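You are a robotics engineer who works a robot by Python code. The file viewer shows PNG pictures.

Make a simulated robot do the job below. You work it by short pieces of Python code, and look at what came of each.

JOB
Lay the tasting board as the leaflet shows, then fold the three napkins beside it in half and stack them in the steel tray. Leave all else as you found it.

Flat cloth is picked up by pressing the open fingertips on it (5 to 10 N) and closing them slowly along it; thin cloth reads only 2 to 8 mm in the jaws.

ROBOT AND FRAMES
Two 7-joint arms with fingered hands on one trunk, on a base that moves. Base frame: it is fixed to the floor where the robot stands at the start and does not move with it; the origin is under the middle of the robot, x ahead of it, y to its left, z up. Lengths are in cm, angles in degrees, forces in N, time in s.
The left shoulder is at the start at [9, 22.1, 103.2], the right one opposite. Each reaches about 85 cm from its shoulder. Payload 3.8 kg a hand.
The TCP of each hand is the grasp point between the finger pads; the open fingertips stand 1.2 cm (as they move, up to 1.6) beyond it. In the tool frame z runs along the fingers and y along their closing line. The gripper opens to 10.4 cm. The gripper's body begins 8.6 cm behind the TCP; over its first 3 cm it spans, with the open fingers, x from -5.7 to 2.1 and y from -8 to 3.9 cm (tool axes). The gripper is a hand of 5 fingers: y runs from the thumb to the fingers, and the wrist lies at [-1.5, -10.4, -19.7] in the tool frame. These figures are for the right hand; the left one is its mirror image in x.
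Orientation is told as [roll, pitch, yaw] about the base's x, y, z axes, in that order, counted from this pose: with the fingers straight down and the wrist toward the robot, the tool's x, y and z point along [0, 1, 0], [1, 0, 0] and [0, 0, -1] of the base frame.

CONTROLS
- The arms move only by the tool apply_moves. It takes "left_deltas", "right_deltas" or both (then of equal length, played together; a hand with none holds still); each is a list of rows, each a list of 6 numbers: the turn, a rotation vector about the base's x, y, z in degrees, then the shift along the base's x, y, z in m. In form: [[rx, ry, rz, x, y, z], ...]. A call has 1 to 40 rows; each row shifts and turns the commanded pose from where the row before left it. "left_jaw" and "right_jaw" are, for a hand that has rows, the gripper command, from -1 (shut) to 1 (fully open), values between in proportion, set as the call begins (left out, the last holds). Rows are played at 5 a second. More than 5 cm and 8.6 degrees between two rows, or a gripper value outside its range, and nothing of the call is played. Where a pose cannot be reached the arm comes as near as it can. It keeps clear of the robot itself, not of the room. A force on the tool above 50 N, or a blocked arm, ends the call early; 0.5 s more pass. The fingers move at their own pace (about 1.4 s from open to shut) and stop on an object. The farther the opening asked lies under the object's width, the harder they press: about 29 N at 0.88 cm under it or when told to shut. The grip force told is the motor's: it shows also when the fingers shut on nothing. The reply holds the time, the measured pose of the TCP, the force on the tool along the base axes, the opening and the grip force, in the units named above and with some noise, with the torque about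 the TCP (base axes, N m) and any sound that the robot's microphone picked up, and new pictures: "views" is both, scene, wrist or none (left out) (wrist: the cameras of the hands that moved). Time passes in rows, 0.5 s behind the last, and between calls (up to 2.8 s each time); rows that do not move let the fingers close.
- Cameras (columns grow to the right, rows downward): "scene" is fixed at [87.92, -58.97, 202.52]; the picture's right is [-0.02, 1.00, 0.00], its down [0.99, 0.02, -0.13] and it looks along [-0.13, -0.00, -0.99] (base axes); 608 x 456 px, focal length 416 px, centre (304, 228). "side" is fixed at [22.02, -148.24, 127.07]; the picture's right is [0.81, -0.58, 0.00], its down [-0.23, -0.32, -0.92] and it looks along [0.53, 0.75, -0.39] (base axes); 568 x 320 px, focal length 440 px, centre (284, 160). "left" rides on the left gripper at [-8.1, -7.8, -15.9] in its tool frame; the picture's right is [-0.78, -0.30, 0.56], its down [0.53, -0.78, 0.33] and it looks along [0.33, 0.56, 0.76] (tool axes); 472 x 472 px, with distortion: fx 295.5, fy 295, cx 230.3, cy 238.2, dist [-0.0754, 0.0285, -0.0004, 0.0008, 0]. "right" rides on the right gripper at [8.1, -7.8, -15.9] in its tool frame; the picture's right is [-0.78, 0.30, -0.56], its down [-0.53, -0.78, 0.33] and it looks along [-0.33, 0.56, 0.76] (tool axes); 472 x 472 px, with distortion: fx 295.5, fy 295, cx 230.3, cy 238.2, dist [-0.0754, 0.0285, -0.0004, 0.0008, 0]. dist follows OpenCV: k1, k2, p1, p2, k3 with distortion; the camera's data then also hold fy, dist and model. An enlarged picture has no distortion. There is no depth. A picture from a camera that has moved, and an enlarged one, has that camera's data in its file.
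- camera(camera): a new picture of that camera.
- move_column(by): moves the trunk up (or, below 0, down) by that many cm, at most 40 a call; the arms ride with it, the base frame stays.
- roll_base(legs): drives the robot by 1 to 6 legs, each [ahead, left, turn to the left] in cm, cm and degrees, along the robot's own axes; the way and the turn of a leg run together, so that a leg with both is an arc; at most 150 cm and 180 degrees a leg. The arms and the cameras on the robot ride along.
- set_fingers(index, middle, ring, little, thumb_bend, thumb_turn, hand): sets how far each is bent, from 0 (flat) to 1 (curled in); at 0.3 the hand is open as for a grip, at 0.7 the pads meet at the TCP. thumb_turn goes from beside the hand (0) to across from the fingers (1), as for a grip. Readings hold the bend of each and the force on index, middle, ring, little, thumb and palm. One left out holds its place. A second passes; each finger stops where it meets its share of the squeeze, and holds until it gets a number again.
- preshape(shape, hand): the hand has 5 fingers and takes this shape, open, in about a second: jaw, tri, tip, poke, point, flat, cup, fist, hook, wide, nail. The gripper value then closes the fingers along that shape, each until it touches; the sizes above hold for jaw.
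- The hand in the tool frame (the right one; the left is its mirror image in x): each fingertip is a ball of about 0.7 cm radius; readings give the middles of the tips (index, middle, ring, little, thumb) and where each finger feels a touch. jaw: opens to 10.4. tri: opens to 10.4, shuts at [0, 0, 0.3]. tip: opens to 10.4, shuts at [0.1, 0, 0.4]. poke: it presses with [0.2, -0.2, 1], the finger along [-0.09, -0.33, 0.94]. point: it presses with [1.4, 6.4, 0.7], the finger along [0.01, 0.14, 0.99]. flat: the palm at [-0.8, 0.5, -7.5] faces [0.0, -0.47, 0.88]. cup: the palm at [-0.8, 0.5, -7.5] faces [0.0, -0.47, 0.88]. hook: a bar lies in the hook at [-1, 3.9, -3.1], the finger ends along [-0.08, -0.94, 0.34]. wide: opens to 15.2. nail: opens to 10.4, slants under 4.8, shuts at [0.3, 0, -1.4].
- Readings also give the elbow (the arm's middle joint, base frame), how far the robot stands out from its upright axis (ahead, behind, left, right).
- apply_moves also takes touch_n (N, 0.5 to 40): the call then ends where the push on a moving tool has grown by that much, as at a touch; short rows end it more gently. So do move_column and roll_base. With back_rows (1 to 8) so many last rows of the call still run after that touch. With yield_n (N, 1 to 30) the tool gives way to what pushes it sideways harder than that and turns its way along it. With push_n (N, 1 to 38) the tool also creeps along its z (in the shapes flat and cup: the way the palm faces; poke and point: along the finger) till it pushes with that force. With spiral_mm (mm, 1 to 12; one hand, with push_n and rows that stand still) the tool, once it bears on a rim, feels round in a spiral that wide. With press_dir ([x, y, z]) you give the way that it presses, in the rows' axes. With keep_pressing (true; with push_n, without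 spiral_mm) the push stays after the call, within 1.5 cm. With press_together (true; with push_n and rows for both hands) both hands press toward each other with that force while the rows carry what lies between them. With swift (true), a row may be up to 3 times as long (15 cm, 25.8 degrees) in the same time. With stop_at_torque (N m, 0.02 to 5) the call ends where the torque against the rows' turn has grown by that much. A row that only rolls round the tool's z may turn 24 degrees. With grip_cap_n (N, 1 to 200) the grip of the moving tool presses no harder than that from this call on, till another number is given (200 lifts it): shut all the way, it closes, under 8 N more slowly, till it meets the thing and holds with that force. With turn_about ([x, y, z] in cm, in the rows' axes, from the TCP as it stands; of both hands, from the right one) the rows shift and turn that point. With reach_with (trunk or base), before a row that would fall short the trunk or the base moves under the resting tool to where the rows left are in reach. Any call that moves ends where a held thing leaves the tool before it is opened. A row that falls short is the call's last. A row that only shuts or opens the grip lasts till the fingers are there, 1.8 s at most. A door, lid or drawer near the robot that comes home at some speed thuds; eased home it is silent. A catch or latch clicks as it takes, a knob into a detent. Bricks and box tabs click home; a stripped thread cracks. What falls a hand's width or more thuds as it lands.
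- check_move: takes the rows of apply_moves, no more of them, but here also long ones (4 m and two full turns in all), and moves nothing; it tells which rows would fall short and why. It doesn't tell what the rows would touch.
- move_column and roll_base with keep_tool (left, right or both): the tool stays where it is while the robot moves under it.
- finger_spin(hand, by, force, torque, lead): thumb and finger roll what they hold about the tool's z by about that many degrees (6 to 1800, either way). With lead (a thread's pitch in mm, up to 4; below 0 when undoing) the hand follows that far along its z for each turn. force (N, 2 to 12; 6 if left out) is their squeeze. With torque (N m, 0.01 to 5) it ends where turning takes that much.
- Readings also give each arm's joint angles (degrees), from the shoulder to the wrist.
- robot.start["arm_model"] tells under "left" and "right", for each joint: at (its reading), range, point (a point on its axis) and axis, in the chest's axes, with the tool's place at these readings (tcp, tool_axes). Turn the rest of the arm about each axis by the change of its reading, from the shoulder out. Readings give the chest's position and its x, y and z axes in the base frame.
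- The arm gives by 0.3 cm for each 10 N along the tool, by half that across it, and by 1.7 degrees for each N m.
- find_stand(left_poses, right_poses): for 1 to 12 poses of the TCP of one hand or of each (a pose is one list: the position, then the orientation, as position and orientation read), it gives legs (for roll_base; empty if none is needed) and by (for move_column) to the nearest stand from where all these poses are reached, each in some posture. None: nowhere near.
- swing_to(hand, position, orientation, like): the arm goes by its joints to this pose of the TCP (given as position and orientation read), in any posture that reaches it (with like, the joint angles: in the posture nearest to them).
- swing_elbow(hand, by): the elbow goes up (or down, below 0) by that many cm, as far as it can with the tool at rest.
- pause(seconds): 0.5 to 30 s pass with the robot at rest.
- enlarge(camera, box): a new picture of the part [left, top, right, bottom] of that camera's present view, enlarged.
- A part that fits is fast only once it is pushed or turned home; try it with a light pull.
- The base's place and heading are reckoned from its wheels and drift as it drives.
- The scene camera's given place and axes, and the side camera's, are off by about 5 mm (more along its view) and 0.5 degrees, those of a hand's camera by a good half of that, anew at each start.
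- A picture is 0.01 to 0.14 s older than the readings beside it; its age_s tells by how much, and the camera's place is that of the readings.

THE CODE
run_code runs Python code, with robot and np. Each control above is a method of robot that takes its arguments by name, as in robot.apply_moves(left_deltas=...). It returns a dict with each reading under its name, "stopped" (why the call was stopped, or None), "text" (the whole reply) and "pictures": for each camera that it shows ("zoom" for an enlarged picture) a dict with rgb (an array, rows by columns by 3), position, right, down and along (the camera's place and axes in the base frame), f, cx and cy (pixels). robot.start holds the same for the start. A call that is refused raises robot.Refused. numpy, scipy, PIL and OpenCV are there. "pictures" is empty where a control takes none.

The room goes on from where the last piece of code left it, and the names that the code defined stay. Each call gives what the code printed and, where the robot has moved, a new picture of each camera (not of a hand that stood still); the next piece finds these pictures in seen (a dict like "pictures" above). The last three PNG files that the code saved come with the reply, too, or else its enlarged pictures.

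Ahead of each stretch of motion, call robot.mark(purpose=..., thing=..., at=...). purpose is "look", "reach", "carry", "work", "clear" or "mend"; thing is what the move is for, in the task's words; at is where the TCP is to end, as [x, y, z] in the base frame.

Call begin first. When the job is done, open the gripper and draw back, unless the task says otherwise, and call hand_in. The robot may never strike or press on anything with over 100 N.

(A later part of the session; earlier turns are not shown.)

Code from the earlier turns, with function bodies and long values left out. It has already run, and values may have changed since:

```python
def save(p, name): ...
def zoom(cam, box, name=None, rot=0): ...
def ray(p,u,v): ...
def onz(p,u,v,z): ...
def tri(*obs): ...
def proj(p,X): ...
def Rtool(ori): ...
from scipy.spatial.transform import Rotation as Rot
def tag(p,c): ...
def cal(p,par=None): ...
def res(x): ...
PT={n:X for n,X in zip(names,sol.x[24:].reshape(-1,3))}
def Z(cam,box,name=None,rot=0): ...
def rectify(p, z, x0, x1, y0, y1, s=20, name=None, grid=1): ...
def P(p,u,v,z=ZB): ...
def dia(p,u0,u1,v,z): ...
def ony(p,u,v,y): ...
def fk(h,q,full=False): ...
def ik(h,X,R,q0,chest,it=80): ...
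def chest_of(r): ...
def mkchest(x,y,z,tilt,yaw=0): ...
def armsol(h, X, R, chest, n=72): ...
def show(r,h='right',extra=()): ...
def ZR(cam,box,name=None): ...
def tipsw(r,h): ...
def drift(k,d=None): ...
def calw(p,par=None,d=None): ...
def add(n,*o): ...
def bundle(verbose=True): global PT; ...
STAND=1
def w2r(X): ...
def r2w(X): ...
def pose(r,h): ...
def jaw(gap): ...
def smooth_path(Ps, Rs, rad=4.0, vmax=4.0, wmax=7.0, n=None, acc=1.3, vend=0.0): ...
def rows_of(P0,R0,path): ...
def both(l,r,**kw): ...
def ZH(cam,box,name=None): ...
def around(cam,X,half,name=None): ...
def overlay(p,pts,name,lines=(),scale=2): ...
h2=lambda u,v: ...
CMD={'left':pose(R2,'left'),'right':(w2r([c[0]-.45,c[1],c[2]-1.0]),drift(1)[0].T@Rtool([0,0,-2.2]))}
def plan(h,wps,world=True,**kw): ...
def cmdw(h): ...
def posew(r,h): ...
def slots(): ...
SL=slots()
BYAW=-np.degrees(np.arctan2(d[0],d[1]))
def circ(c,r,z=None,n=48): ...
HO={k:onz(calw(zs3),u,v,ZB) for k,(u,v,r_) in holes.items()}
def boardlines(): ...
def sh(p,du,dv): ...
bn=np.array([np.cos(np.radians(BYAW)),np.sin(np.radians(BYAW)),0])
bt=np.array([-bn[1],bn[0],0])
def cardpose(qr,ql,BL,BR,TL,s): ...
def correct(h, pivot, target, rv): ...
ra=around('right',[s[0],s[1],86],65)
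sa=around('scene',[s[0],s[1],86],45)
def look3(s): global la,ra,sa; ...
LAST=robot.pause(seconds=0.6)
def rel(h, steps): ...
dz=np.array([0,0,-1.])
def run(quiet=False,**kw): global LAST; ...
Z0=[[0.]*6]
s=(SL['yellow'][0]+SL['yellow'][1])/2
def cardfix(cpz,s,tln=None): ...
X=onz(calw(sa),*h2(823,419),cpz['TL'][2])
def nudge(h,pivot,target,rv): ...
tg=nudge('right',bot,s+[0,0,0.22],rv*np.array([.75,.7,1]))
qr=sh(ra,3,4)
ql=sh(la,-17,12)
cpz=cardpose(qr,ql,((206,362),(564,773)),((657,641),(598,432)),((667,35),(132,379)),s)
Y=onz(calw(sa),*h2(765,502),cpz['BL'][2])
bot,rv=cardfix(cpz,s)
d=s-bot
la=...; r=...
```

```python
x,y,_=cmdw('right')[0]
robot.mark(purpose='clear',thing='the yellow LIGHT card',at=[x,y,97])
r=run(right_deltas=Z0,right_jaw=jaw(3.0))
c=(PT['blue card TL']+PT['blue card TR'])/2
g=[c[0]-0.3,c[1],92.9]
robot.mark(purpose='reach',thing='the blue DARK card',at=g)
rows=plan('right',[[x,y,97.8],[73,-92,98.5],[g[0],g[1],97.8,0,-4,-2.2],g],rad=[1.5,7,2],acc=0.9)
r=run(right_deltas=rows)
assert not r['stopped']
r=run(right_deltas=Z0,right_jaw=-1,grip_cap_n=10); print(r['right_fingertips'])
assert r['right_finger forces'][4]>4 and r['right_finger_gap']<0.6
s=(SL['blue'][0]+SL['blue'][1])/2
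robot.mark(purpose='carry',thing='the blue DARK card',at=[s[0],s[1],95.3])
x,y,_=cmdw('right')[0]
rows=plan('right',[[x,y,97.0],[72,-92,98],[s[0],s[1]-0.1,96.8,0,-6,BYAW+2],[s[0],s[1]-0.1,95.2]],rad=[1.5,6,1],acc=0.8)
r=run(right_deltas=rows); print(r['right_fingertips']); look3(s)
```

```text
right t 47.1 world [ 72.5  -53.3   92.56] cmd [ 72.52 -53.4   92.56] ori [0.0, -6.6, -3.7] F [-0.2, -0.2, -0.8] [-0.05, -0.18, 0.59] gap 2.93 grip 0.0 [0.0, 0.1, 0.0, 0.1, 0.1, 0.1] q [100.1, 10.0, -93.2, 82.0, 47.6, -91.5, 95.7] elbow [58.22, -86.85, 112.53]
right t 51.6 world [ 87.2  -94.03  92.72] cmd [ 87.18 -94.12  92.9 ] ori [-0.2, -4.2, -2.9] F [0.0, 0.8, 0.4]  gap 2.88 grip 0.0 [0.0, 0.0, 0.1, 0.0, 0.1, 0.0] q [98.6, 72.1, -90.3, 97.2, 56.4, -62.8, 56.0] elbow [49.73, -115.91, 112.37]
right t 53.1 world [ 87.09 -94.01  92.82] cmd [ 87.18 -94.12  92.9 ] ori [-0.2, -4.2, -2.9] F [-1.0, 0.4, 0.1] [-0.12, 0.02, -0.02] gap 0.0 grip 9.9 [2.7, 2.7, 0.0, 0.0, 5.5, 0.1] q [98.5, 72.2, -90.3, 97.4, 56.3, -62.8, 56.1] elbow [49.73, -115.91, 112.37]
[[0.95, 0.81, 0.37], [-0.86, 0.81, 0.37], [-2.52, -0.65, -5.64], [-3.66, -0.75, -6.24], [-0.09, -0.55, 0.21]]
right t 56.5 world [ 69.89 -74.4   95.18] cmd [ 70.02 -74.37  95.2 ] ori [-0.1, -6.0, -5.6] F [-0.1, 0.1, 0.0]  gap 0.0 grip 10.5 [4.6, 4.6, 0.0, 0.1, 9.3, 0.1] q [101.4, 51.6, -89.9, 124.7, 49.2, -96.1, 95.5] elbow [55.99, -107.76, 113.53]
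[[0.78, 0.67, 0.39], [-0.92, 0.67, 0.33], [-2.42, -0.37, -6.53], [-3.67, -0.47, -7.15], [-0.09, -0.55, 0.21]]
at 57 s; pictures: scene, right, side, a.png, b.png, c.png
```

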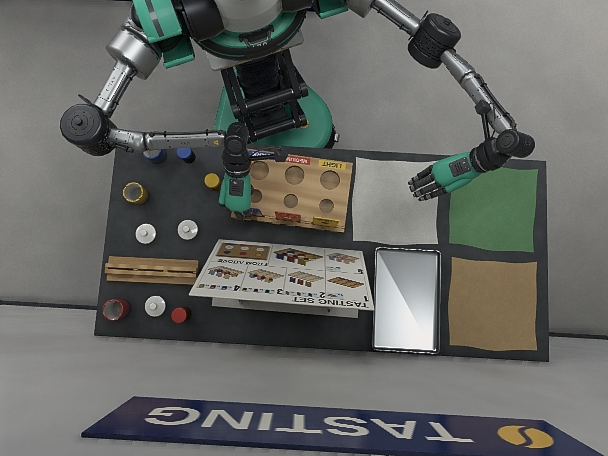

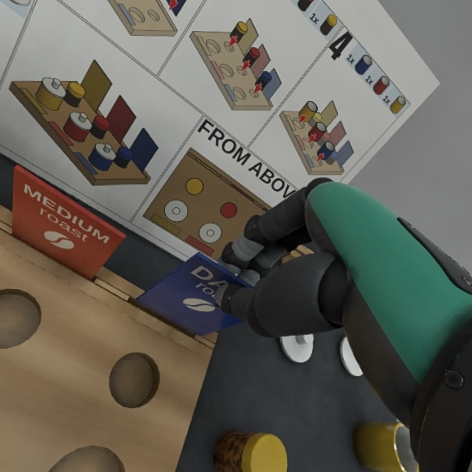

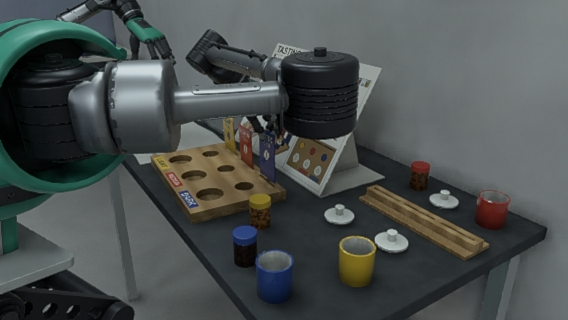

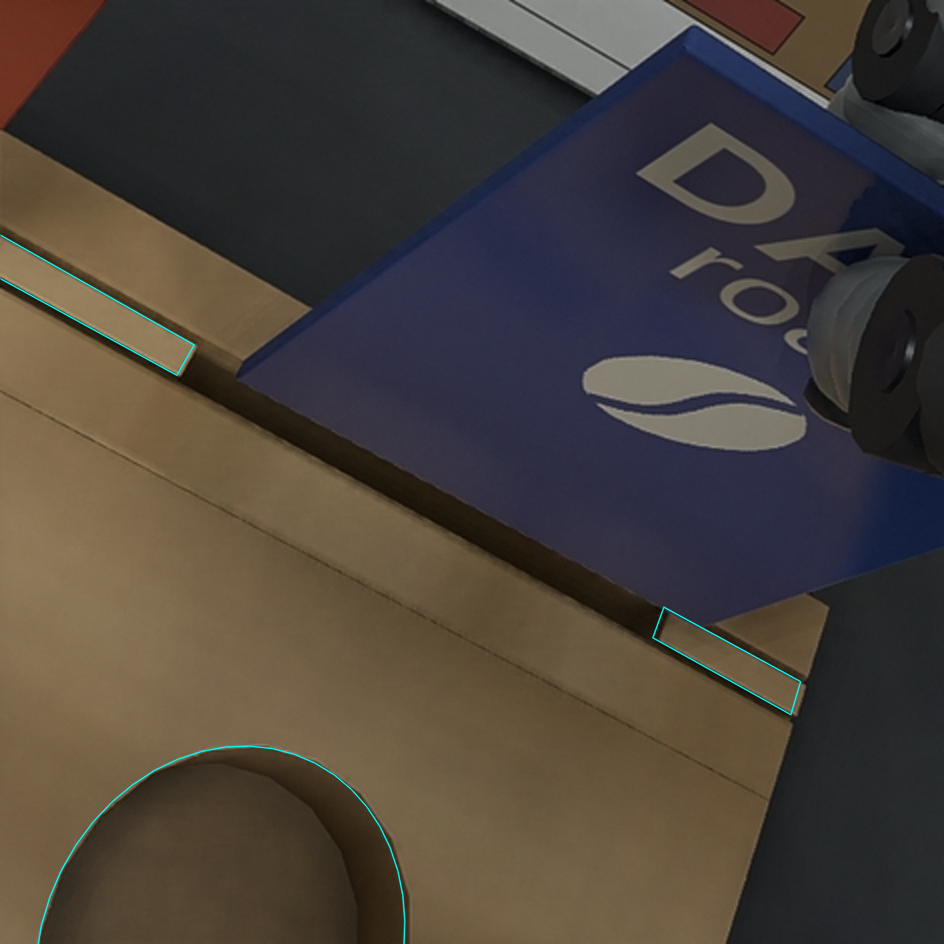

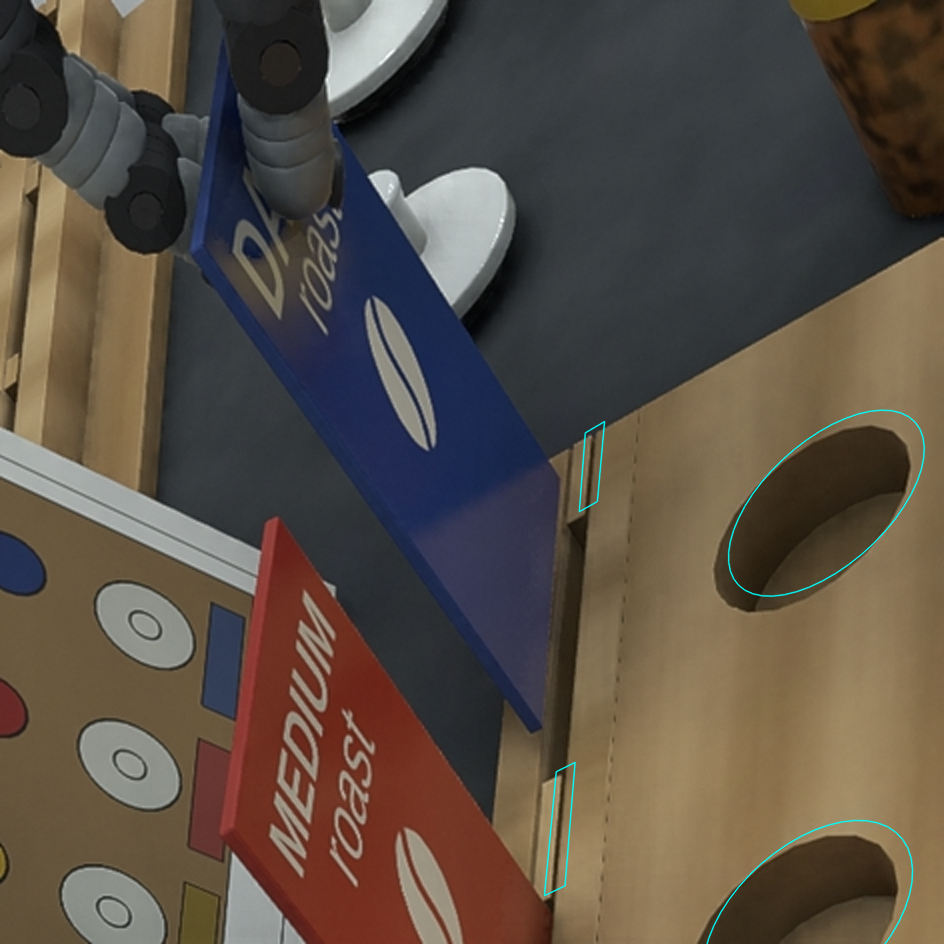

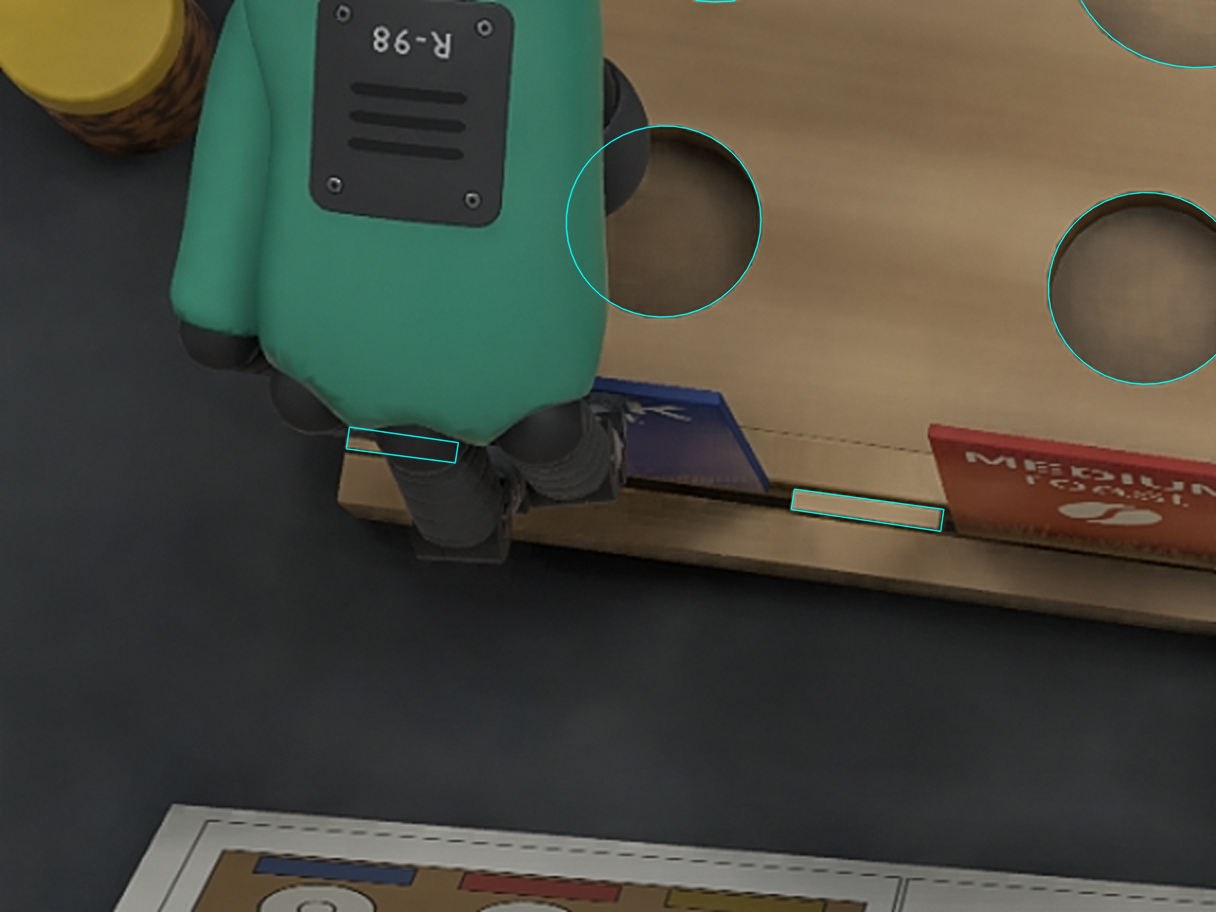

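```python
qr=sh(ra,3,1); ql=sh(la,-14,15)
cpz=cardpose(qr,ql,((236,376),(541,730)),((698,627),(560,479)),((686,52),(203,247)),s)
Y=onz(calw(sa),*h2(769,491),cpz['BL'][2]); print('scene BL',np.array([(Y-s)@bn-0.15,(Y-s)@bt]))
X=onz(calw(sa),*h2(718,405),cpz['TL'][2]); print('scene TL',np.array([(X-s)@bn-0.15,(X-s)@bt]))
bot,rv=cardfix(cpz,s,np.array([(X-s)@bn-0.15,(X-s)@bt]))
assert np.linalg.norm(bot-s)<1.3 and np.linalg.norm(rv)<4
tg=nudge('right',bot,s+[0,0,0.22],rv*np.array([.5,.5,1]))
r=run(right_deltas=plan('right',[tg],vmax=1.0,wmax=2.5,acc=0.5)); print(r['right_fingertips'])
look3(s)
```

```text
BL [ 70.19 -71.09  85.14] [0.01, 0.01] in slot axes [-0.05  3.18  0.8 ]
BR [ 69.42 -78.02  85.2 ] [0.01, 0.01] in slot axes [-0.   -3.79  0.86]
TL [ 70.21 -71.15  96.01] [0.04, 0.04] in slot axes [-0.02  3.12 11.67]
w 6.969926919748602 h 10.870557527464364
scene BL [-0.15  3.22]
scene TL [-0.17  3.26]
bottom [-0.03 -0.31  0.83] yaw -0.427406102395045 tilt 0.21920362881122454 roll 0.21531368769851317
right t 57.4 world [ 69.96 -73.95  94.59] cmd [ 70.1  -74.08  94.59] ori [-0.1, -6.0, -5.5] F [-0.2, 0.3, -0.6]  gap 0.0 grip 9.8 [4.5, 4.6, 0.1, 0.0, 9.1, 0.0] q [100.7, 50.8, -90.3, 124.0, 48.3, -95.7, 95.8] elbow [55.94, -107.55, 112.96]
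[[0.78, 0.67, 0.39], [-0.92, 0.67, 0.33], [-2.42, -0.37, -6.53], [-3.67, -0.47, -7.15], [-0.09, -0.55, 0.21]]
at 57 s; pictures: scene, right, side, a.png, b.png, c.png
```

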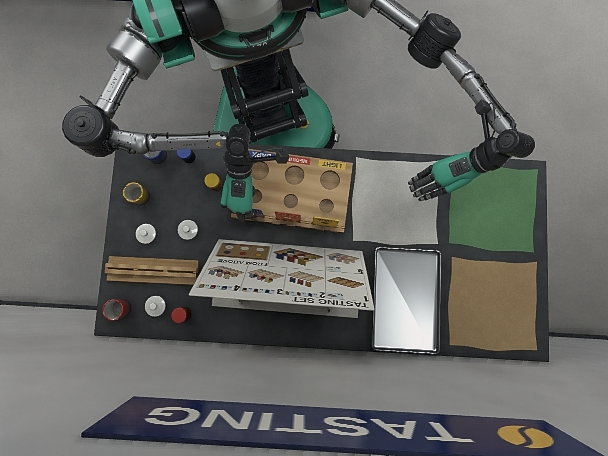

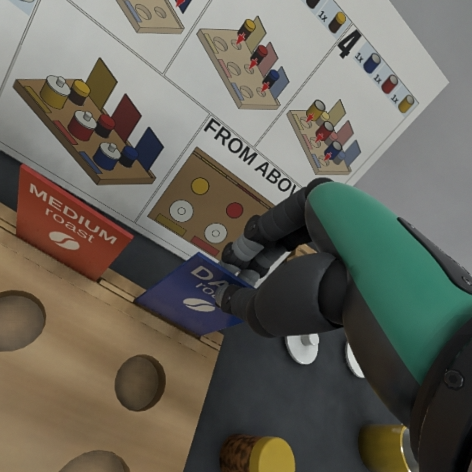

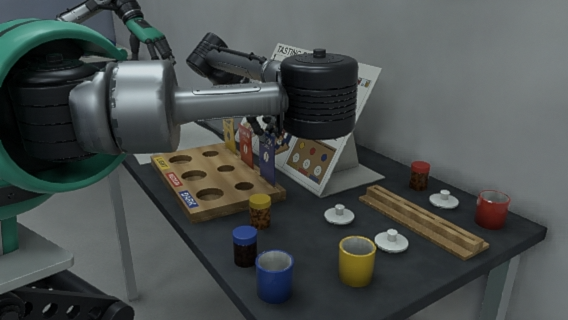

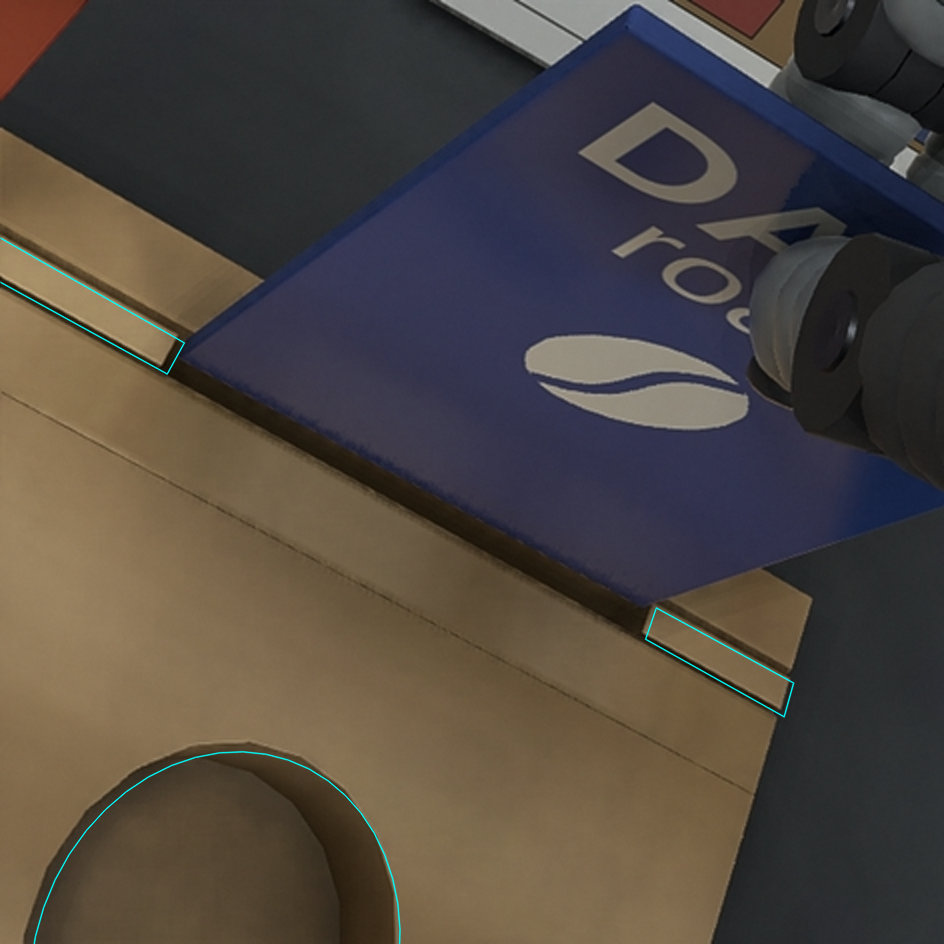

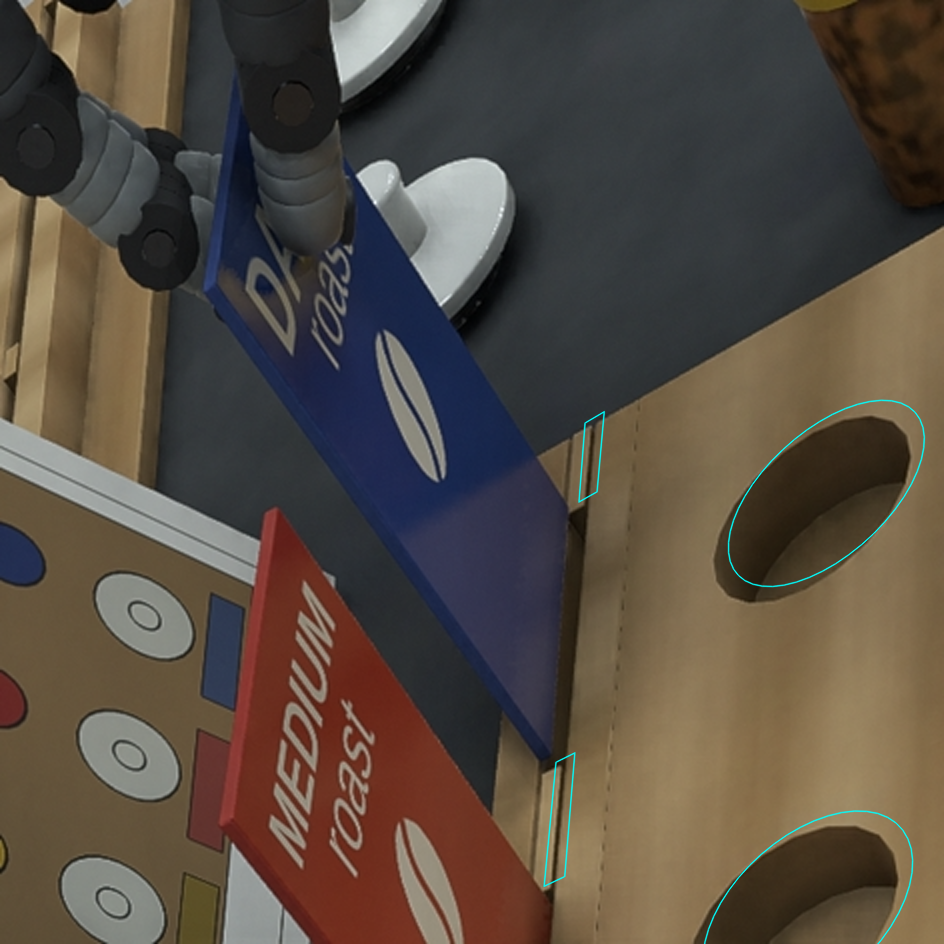

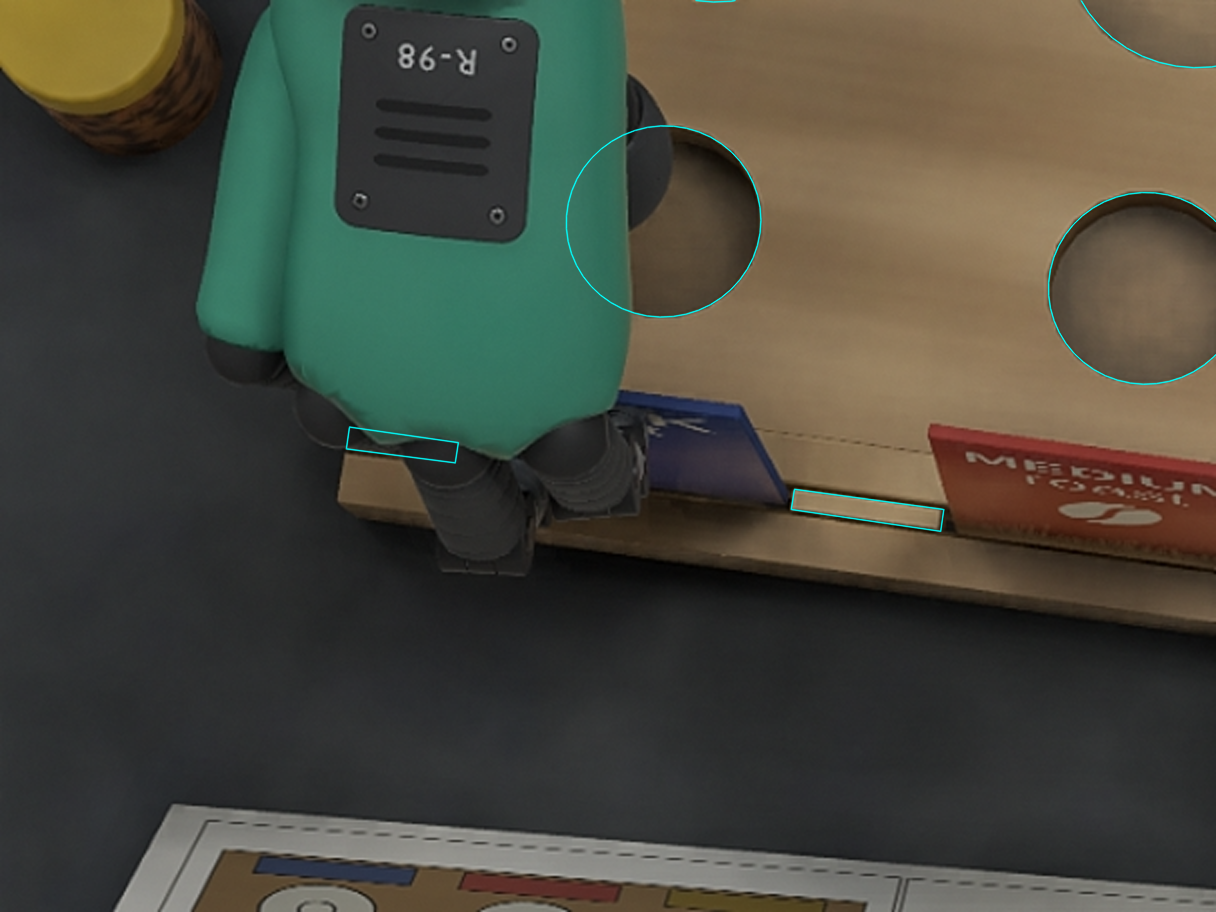

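```python
d=-0.05*bt-0.02*bn
r=run(right_deltas=rel('right',[d+dz*.05,dz*.15,dz*.2,dz*.3,dz*.3,dz*.3,dz*.3,dz*.3,dz*.15,dz*.15,dz*.1]),touch_n=3)
la=around('left',[s[0],s[1],88],48,'a.png')
zj=around('side',[60.8,-85.8,85],28,'b.png')
zj2=around('left',[60.8,-85.8,85],30,'c.png')
```

```text
right t 59.8 world [ 70.05 -74.05  92.68] cmd [ 70.07 -74.13  92.68] ori [-0.1, -6.0, -5.6] F [0.4, -0.7, 1.7]  gap 0.0 grip 9.9 [5.5, 4.4, 0.0, 0.1, 10.0, 0.0] q [99.8, 50.8, -92.8, 123.7, 46.3, -93.9, 97.2] elbow [55.93, -107.42, 112.64]
STOP stopped in row 10 (right hand): the force on the tool changed by as much as was asked; the commanded pose now lies on the row's line, as far along as the tool got
at 60 s; pictures: scene, right, side, a.png, b.png, c.png
```

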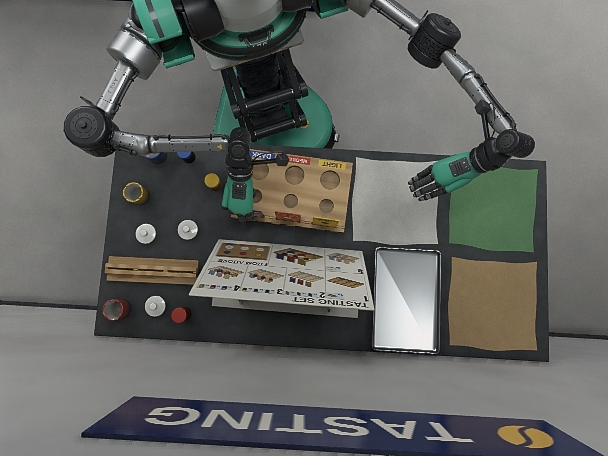

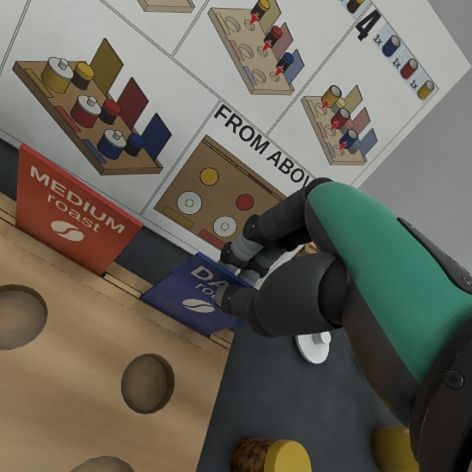

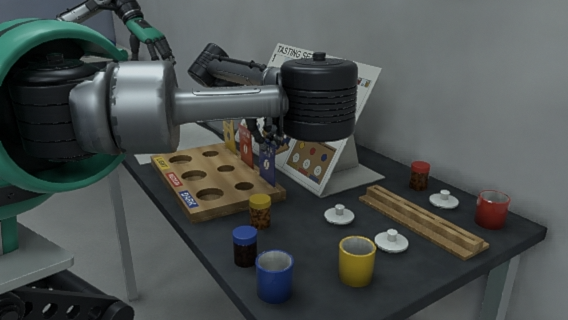

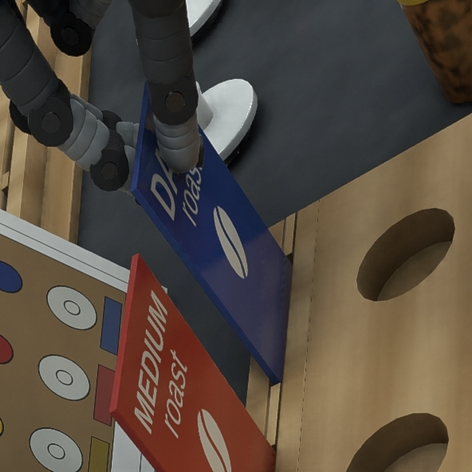

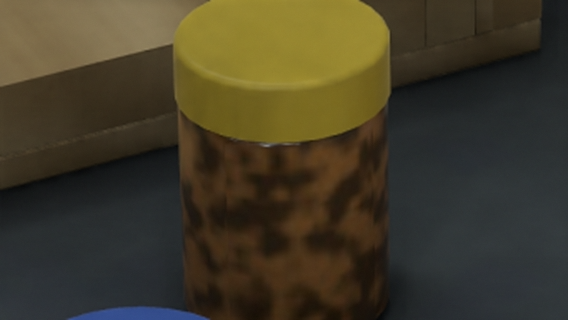

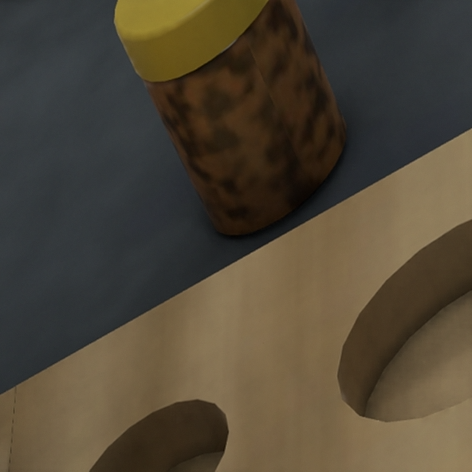

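```python
x,y,_=cmdw('right')[0]
c=PT['yellow jar top']; g=[c[0],c[1],c[2]-1.6]; print(g,HO)
rows=plan('right',[[x,y,97.5],[g[0]+1,g[1]+1,96,55],[g[0],g[1],91,70],g],rad=[1.5,4,2],acc=0.9,wmax=8)
print(len(rows),robot.check_move(right_deltas=rows)['text'])
def chk(h,wps):
    P0,R0=CMD[h]; path=[]
    for w in wps: path.append((w2r(w[:3]),drift(STAND)[0].T@Rtool([0,0,w[3]] if len(w)==4 else list(w[3:6]))))
    return robot.check_move(**{h+'_deltas':rows_of(P0,R0,path)})['text'].split('\n')[:-1]
H=HO
print(chk('right',[[x,y,97.5,-5],[*g[:2],91,70],[*g,70],[*g[:2],91,70],[59,-60,91,115],[*H['jar yellow'][:2],90,123],[*H['jar yellow'][:2],86.9,123],[*H['jar yellow'][:2],93,123],[58,-70,94,123],[52.5,-94.2,92,110],[52.5,-94.2,86,110],[52.5,-94.2,92,110],[*H['jar blue'][:2],90,123],[*H['jar blue'][:2],86.9,123],[62,-76,94,123],[75,-97,95,70],[98.8,-92.8,92,30],[98.8,-92.8,86,30]]))
```

```text
[np.float64(60.85706934433936), np.float64(-85.69799240624178), np.float64(86.0576777845751)] {'jar blue': array([ 64.44, -73.64,  84.34]), 'jar red': array([ 65.66, -63.2 ,  84.34]), 'jar yellow': array([ 66.89, -52.74,  84.34]), 'cup blue': array([ 56.7 , -72.74,  84.34]), 'cup red': array([ 57.92, -62.28,  84.34]), 'cup yellow': array([ 59.13, -51.85,  84.34])}
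16 every row is in reach
right fingertips at the last pose, as now bent (base frame): [[60.2, -84.8, 85.8], [61.9, -85.5, 85.8], [62.9, -87.1, 92.8], [64.0, -87.6, 93.3], [60.6, -86.4, 85.9]]
['every row is in reach']
at 60 s; pictures: scene, side
```

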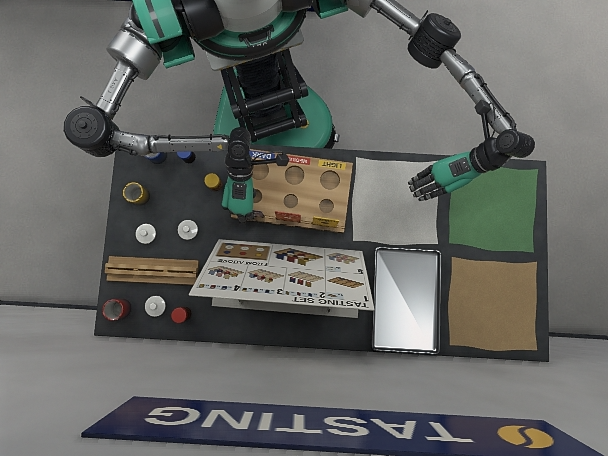

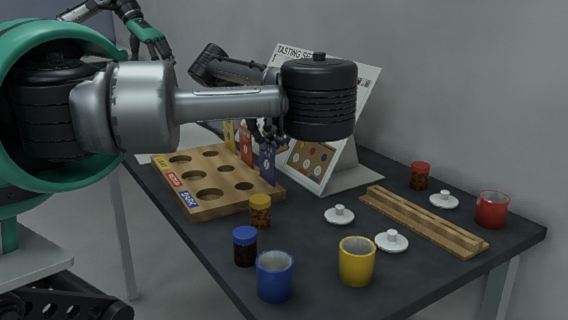

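```python
robot.mark(purpose='clear',thing='the blue DARK card',at=[x,y,97])
r=run(right_deltas=Z0,right_jaw=jaw(3.0))
robot.mark(purpose='reach',thing='the yellow jar',at=g)
r=run(right_deltas=plan('right',[[x,y,97.5],[g[0]+1,g[1]+1,96,55],[g[0],g[1],91,70],g],rad=[1.5,4,2],acc=0.9,wmax=8),right_jaw=jaw(6.4))
assert not r['stopped']
print(r['right_fingertips'])
r=run(right_deltas=Z0,right_jaw=-1,grip_cap_n=12); print(r['right_fingertips'],r.get('right_touch'))
a=around('right',[g[0],g[1],84.5],70,'a.png'); a=around('left',[g[0],g[1],87],45,'b.png'); a=around('side',[g[0],g[1],87],55,'c.png')
```

```text
right t 61.4 world [ 70.01 -74.01  92.65] cmd [ 70.07 -74.13  92.68] ori [-0.1, -6.0, -5.5] F [-1.2, 0.1, -0.1] [-0.06, -0.03, 0.52] gap 2.8 grip 0.0 [0.0, 0.0, 0.0, 0.0, 0.0, 0.1] q [98.4, 50.8, -91.4, 123.7, 45.6, -94.4, 96.8] elbow [56.06, -107.46, 112.29]
right t 65.1 world [ 60.81 -85.8   86.17] cmd [ 60.86 -85.7   86.06] ori [-0.3, -0.3, 69.5] F [0.3, 0.0, 0.1]  gap 6.66 grip 0.0 [0.0, 0.0, 0.0, 0.0, 0.1, 0.0] q [85.8, 95.5, -90.7, 134.4, 89.7, -42.4, -14.9] elbow [39.41, -122.55, 112.67]
[[0.8, 3.92, 0.39], [-0.92, 3.92, 0.47], [-2.48, -0.69, -5.49], [-3.6, -0.84, -6.23], [0.02, -3.98, 0.44]]
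right t 67.2 world [ 60.81 -85.8   86.18] cmd [ 60.86 -85.7   86.06] ori [-0.3, -0.2, 69.4] F [0.0, 0.7, 0.6] [-0.03, 0.13, 0.08] gap 2.99 grip 12.2 [6.4, 6.1, 0.0, 0.1, 12.2, 0.0] q [85.8, 95.5, -90.7, 134.4, 89.6, -42.4, -14.9] elbow [39.41, -122.55, 112.67]
[[0.88, 1.95, 0.42], [-0.84, 2.06, 0.44], [-2.48, -0.7, -6.01], [-3.58, -0.78, -6.58], [0.02, -2.73, 0.3]] [[0.85, 1.59, 0.36], [-0.66, 1.5, 0.43], None, None, [0.03, -2.24, 0.3]]
at 67 s; pictures: scene, right, side, a.png, b.png, c.png
```

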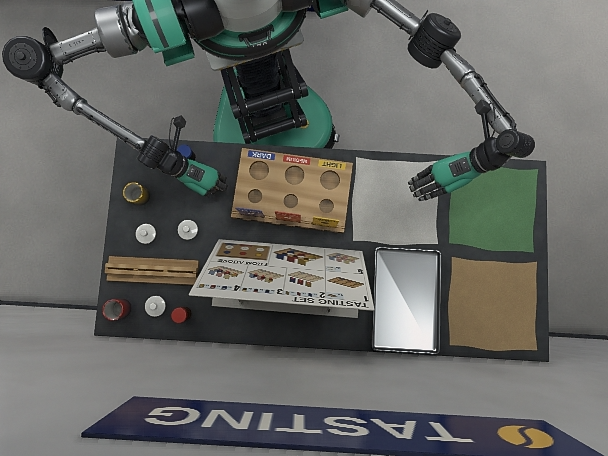

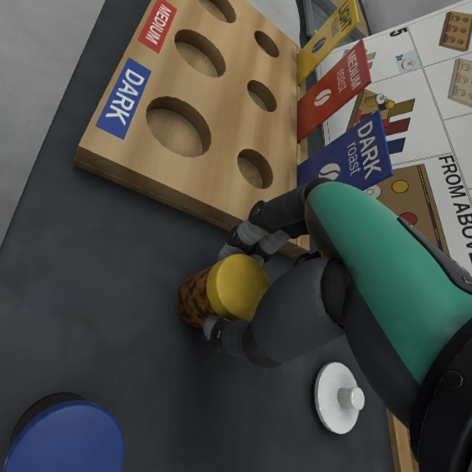

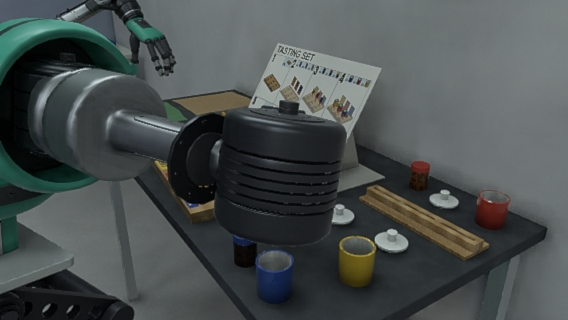

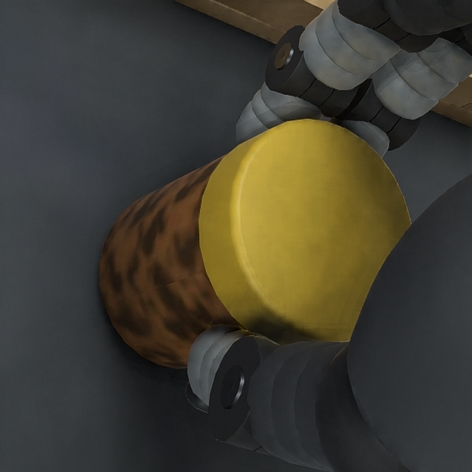

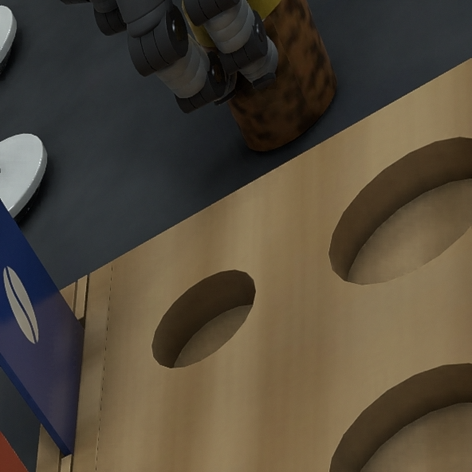

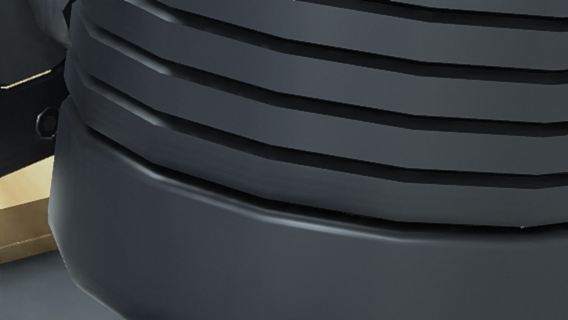

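```python
def hand_spheres(gap,h='right'):
    a=gap/2+0.7
    S=[]
    for xx in(0.9,-0.9): S+=[(xx,a,0.4,.7),(xx,a*.85+1.5,-1.3,.85),(xx,min(6.5,a*.55+3.2),-3.9,.95),(xx,2.2,-7.8,1.2)]
    S+=[(-2.7,3.3,-2.9,.9),(-2.6,.5,-3.6,.85),(-2.5,-.7,-6,.7),(-4.7,3.0,-4,.85),(-4.2,.4,-4.3,.85),(-3.65,-.85,-6.4,.7),(-4.8,1.2,-8,1.0)]
    S+=[(0,-a,.3,.75),(0,-a*.85-.8,-1.8,1.1),(0,-a*.5-2,-5.3,1.35),(0,-4.2,-9,1.8),(-3.5,-2.5,-10.5,2.2),(8.1,-7.8,-15.9,3),(-1.5,-10.4,-19.7,6),(-1.5,-6,-14,4.5)]
    S=np.array(S)
    if h=='left': S[:,0]*=-1
    return S
LEAF=[np.array(v) for v in([77.25,-84.0,82.6],[79.7,-42.1,82.5],[92.2,-84.7,108.8])]
def rect_dist(X,o,e1,e2):
    a=np.clip((X-o)@e1/(e1@e1),0,1); b=np.clip((X-o)@e2/(e2@e2),0,1)
    return np.linalg.norm(X-o-a[:,None]*e1-b[:,None]*e2,axis=1)
def clearance(h,rows,gap,cyls=()):
    P_,R_=cmdw(h); S=hand_spheres(gap,h); Rd=drift(STAND)[0]; best={}
    for i,w in enumerate(rows):
        P_=P_+Rd@np.array(w[3:])*100; R_=Rot.from_rotvec(Rd@np.radians(w[:3])).as_matrix()@R_
        X=P_+S[:,:3]@R_.T; D={}
        for k,(a,b) in SL.items(): D['card '+k]=rect_dist(X,a,b-a,np.array([0,0,9.4]))-S[:,3]-0.15
        D['leaflet']=rect_dist(X,LEAF[0],LEAF[1]-LEAF[0],LEAF[2]-LEAF[0])-S[:,3]
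        for n,(c_,rr,top) in dict(cyls).items():
            D[n]=np.hypot(np.maximum(0,np.linalg.norm(X[:,:2]-c_[:2],axis=1)-rr),np.maximum(0,X[:,2]-top))-S[:,3]
        for k,dv in D.items():
            if k not in best or dv.min()<best[k][0]: best[k]=(round(float(dv.min()),1),i,int(dv.argmin()))
    return {k:v for k,v in best.items() if v[0]<4}
def tcp_for(X,yaw,offs):
    R=Rtool([0,0,yaw]); return np.array(X,float)-R@np.array(offs)
hole=HO['jar yellow']; offs=[0.02,-0.29,86.18-81.87]
t=tcp_for(hole+[0,0,0.7],125,offs); print(t)
x,y,_=cmdw('right')[0]
rows=plan('right',[[x,y,90.8],[58.5,-72,91,100],[60,-56,91,125],[t[0],t[1],90.6],list(t)],rad=[1.5,5,4,0.6],acc=0.8,wmax=8)
print(len(rows),clearance('right',rows,3.5),robot.check_move(right_deltas=rows)['text'].split('\n')[0])
```

```text
[ 66.74 -52.49  89.35]
16 {'card blue': (3.7, 4, 11), 'card yellow': (1.9, 15, 12)} every row is in reach
at 67 s; pictures: scene, side
```

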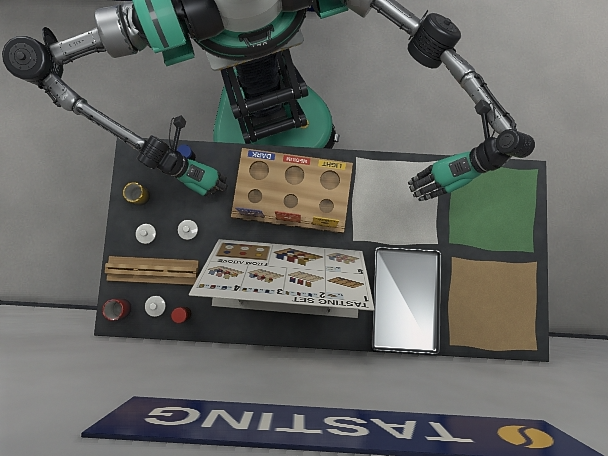

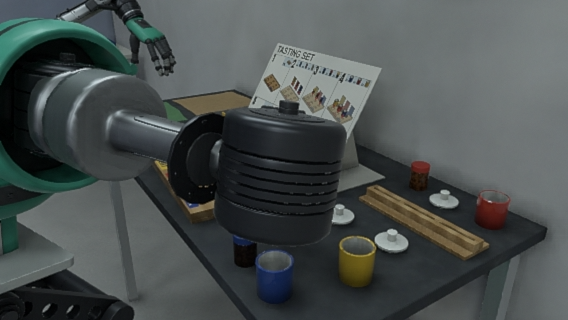

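```python
robot.mark(purpose='carry',thing='the yellow jar',at=[float(a) for a in t])
r=run(right_deltas=rows); print(r['right_fingertips'],r.get('right_touch'))
def cyl_lines(q,b,ax,rad,h0,h1):
    ax=ax/np.linalg.norm(ax); e1=np.cross(ax,[1,0,0.]); e1/=np.linalg.norm(e1); e2=np.cross(ax,e1)
    t=np.linspace(0,2*np.pi,49); ring=lambda h:b+ax*h+rad*(np.outer(np.cos(t),e1)+np.outer(np.sin(t),e2))
    v=q['position']-b; v=v-ax*(v@ax); D=np.linalg.norm(v); v/=D; w=np.cross(ax,v); ca=rad/D; sa_=np.sqrt(1-ca*ca)
    return [ring(h0),ring(h1)]+[np.array([b+ax*hh+rad*(ca*v+sg*sa_*w) for hh in(h0,h1)]) for sg in(1,-1)]
def lookcyl(hole,offs,rad,H,hr=62,hl=34,third='scene'):
    global ra,la,sa,B0,AX0
    Pm,Rm=posew(LAST,'right'); B0=Pm+Rm@np.array(offs); AX0=-Rm[:,2]
    c_=hole+[0,0,1.5]
    ra=around('right',c_,hr); la=around('left',c_,hl); sa=around(third,c_,32)
    for p,n in((ra,'a.png'),(la,'b.png'),(sa,'c.png')): overlay(p,[],n,boardlines()+cyl_lines(calw(p),B0,AX0,rad,0,H)[:1]+cyl_lines(calw(p),B0,AX0,rad,0,H)[2:])
lookcyl(hole,offs,2.0,4.6,third='side')
```

```text
right t 71.0 world [ 66.87 -52.28  89.4 ] cmd [ 66.74 -52.49  89.35] ori [-0.5, -0.3, 124.5] F [0.1, -0.3, -0.1]  gap 2.9 grip 11.5 [6.9, 6.2, 0.1, 0.0, 12.9, 0.0] q [93.0, 14.3, -84.8, 61.3, 115.5, -71.2, -64.0] elbow [58.25, -89.1, 109.38]
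[[0.91, 1.9, 0.36], [-0.8, 1.86, 0.33], [-2.6, -0.55, -6.5], [-3.71, -0.62, -7.0], [0.03, -2.74, 0.26]] [[0.76, 1.44, 0.41], [-0.73, 1.49, 0.36], None, None, [0.16, -2.29, 0.37]]
at 71 s; pictures: scene, right, side, a.png, b.png, c.png
```

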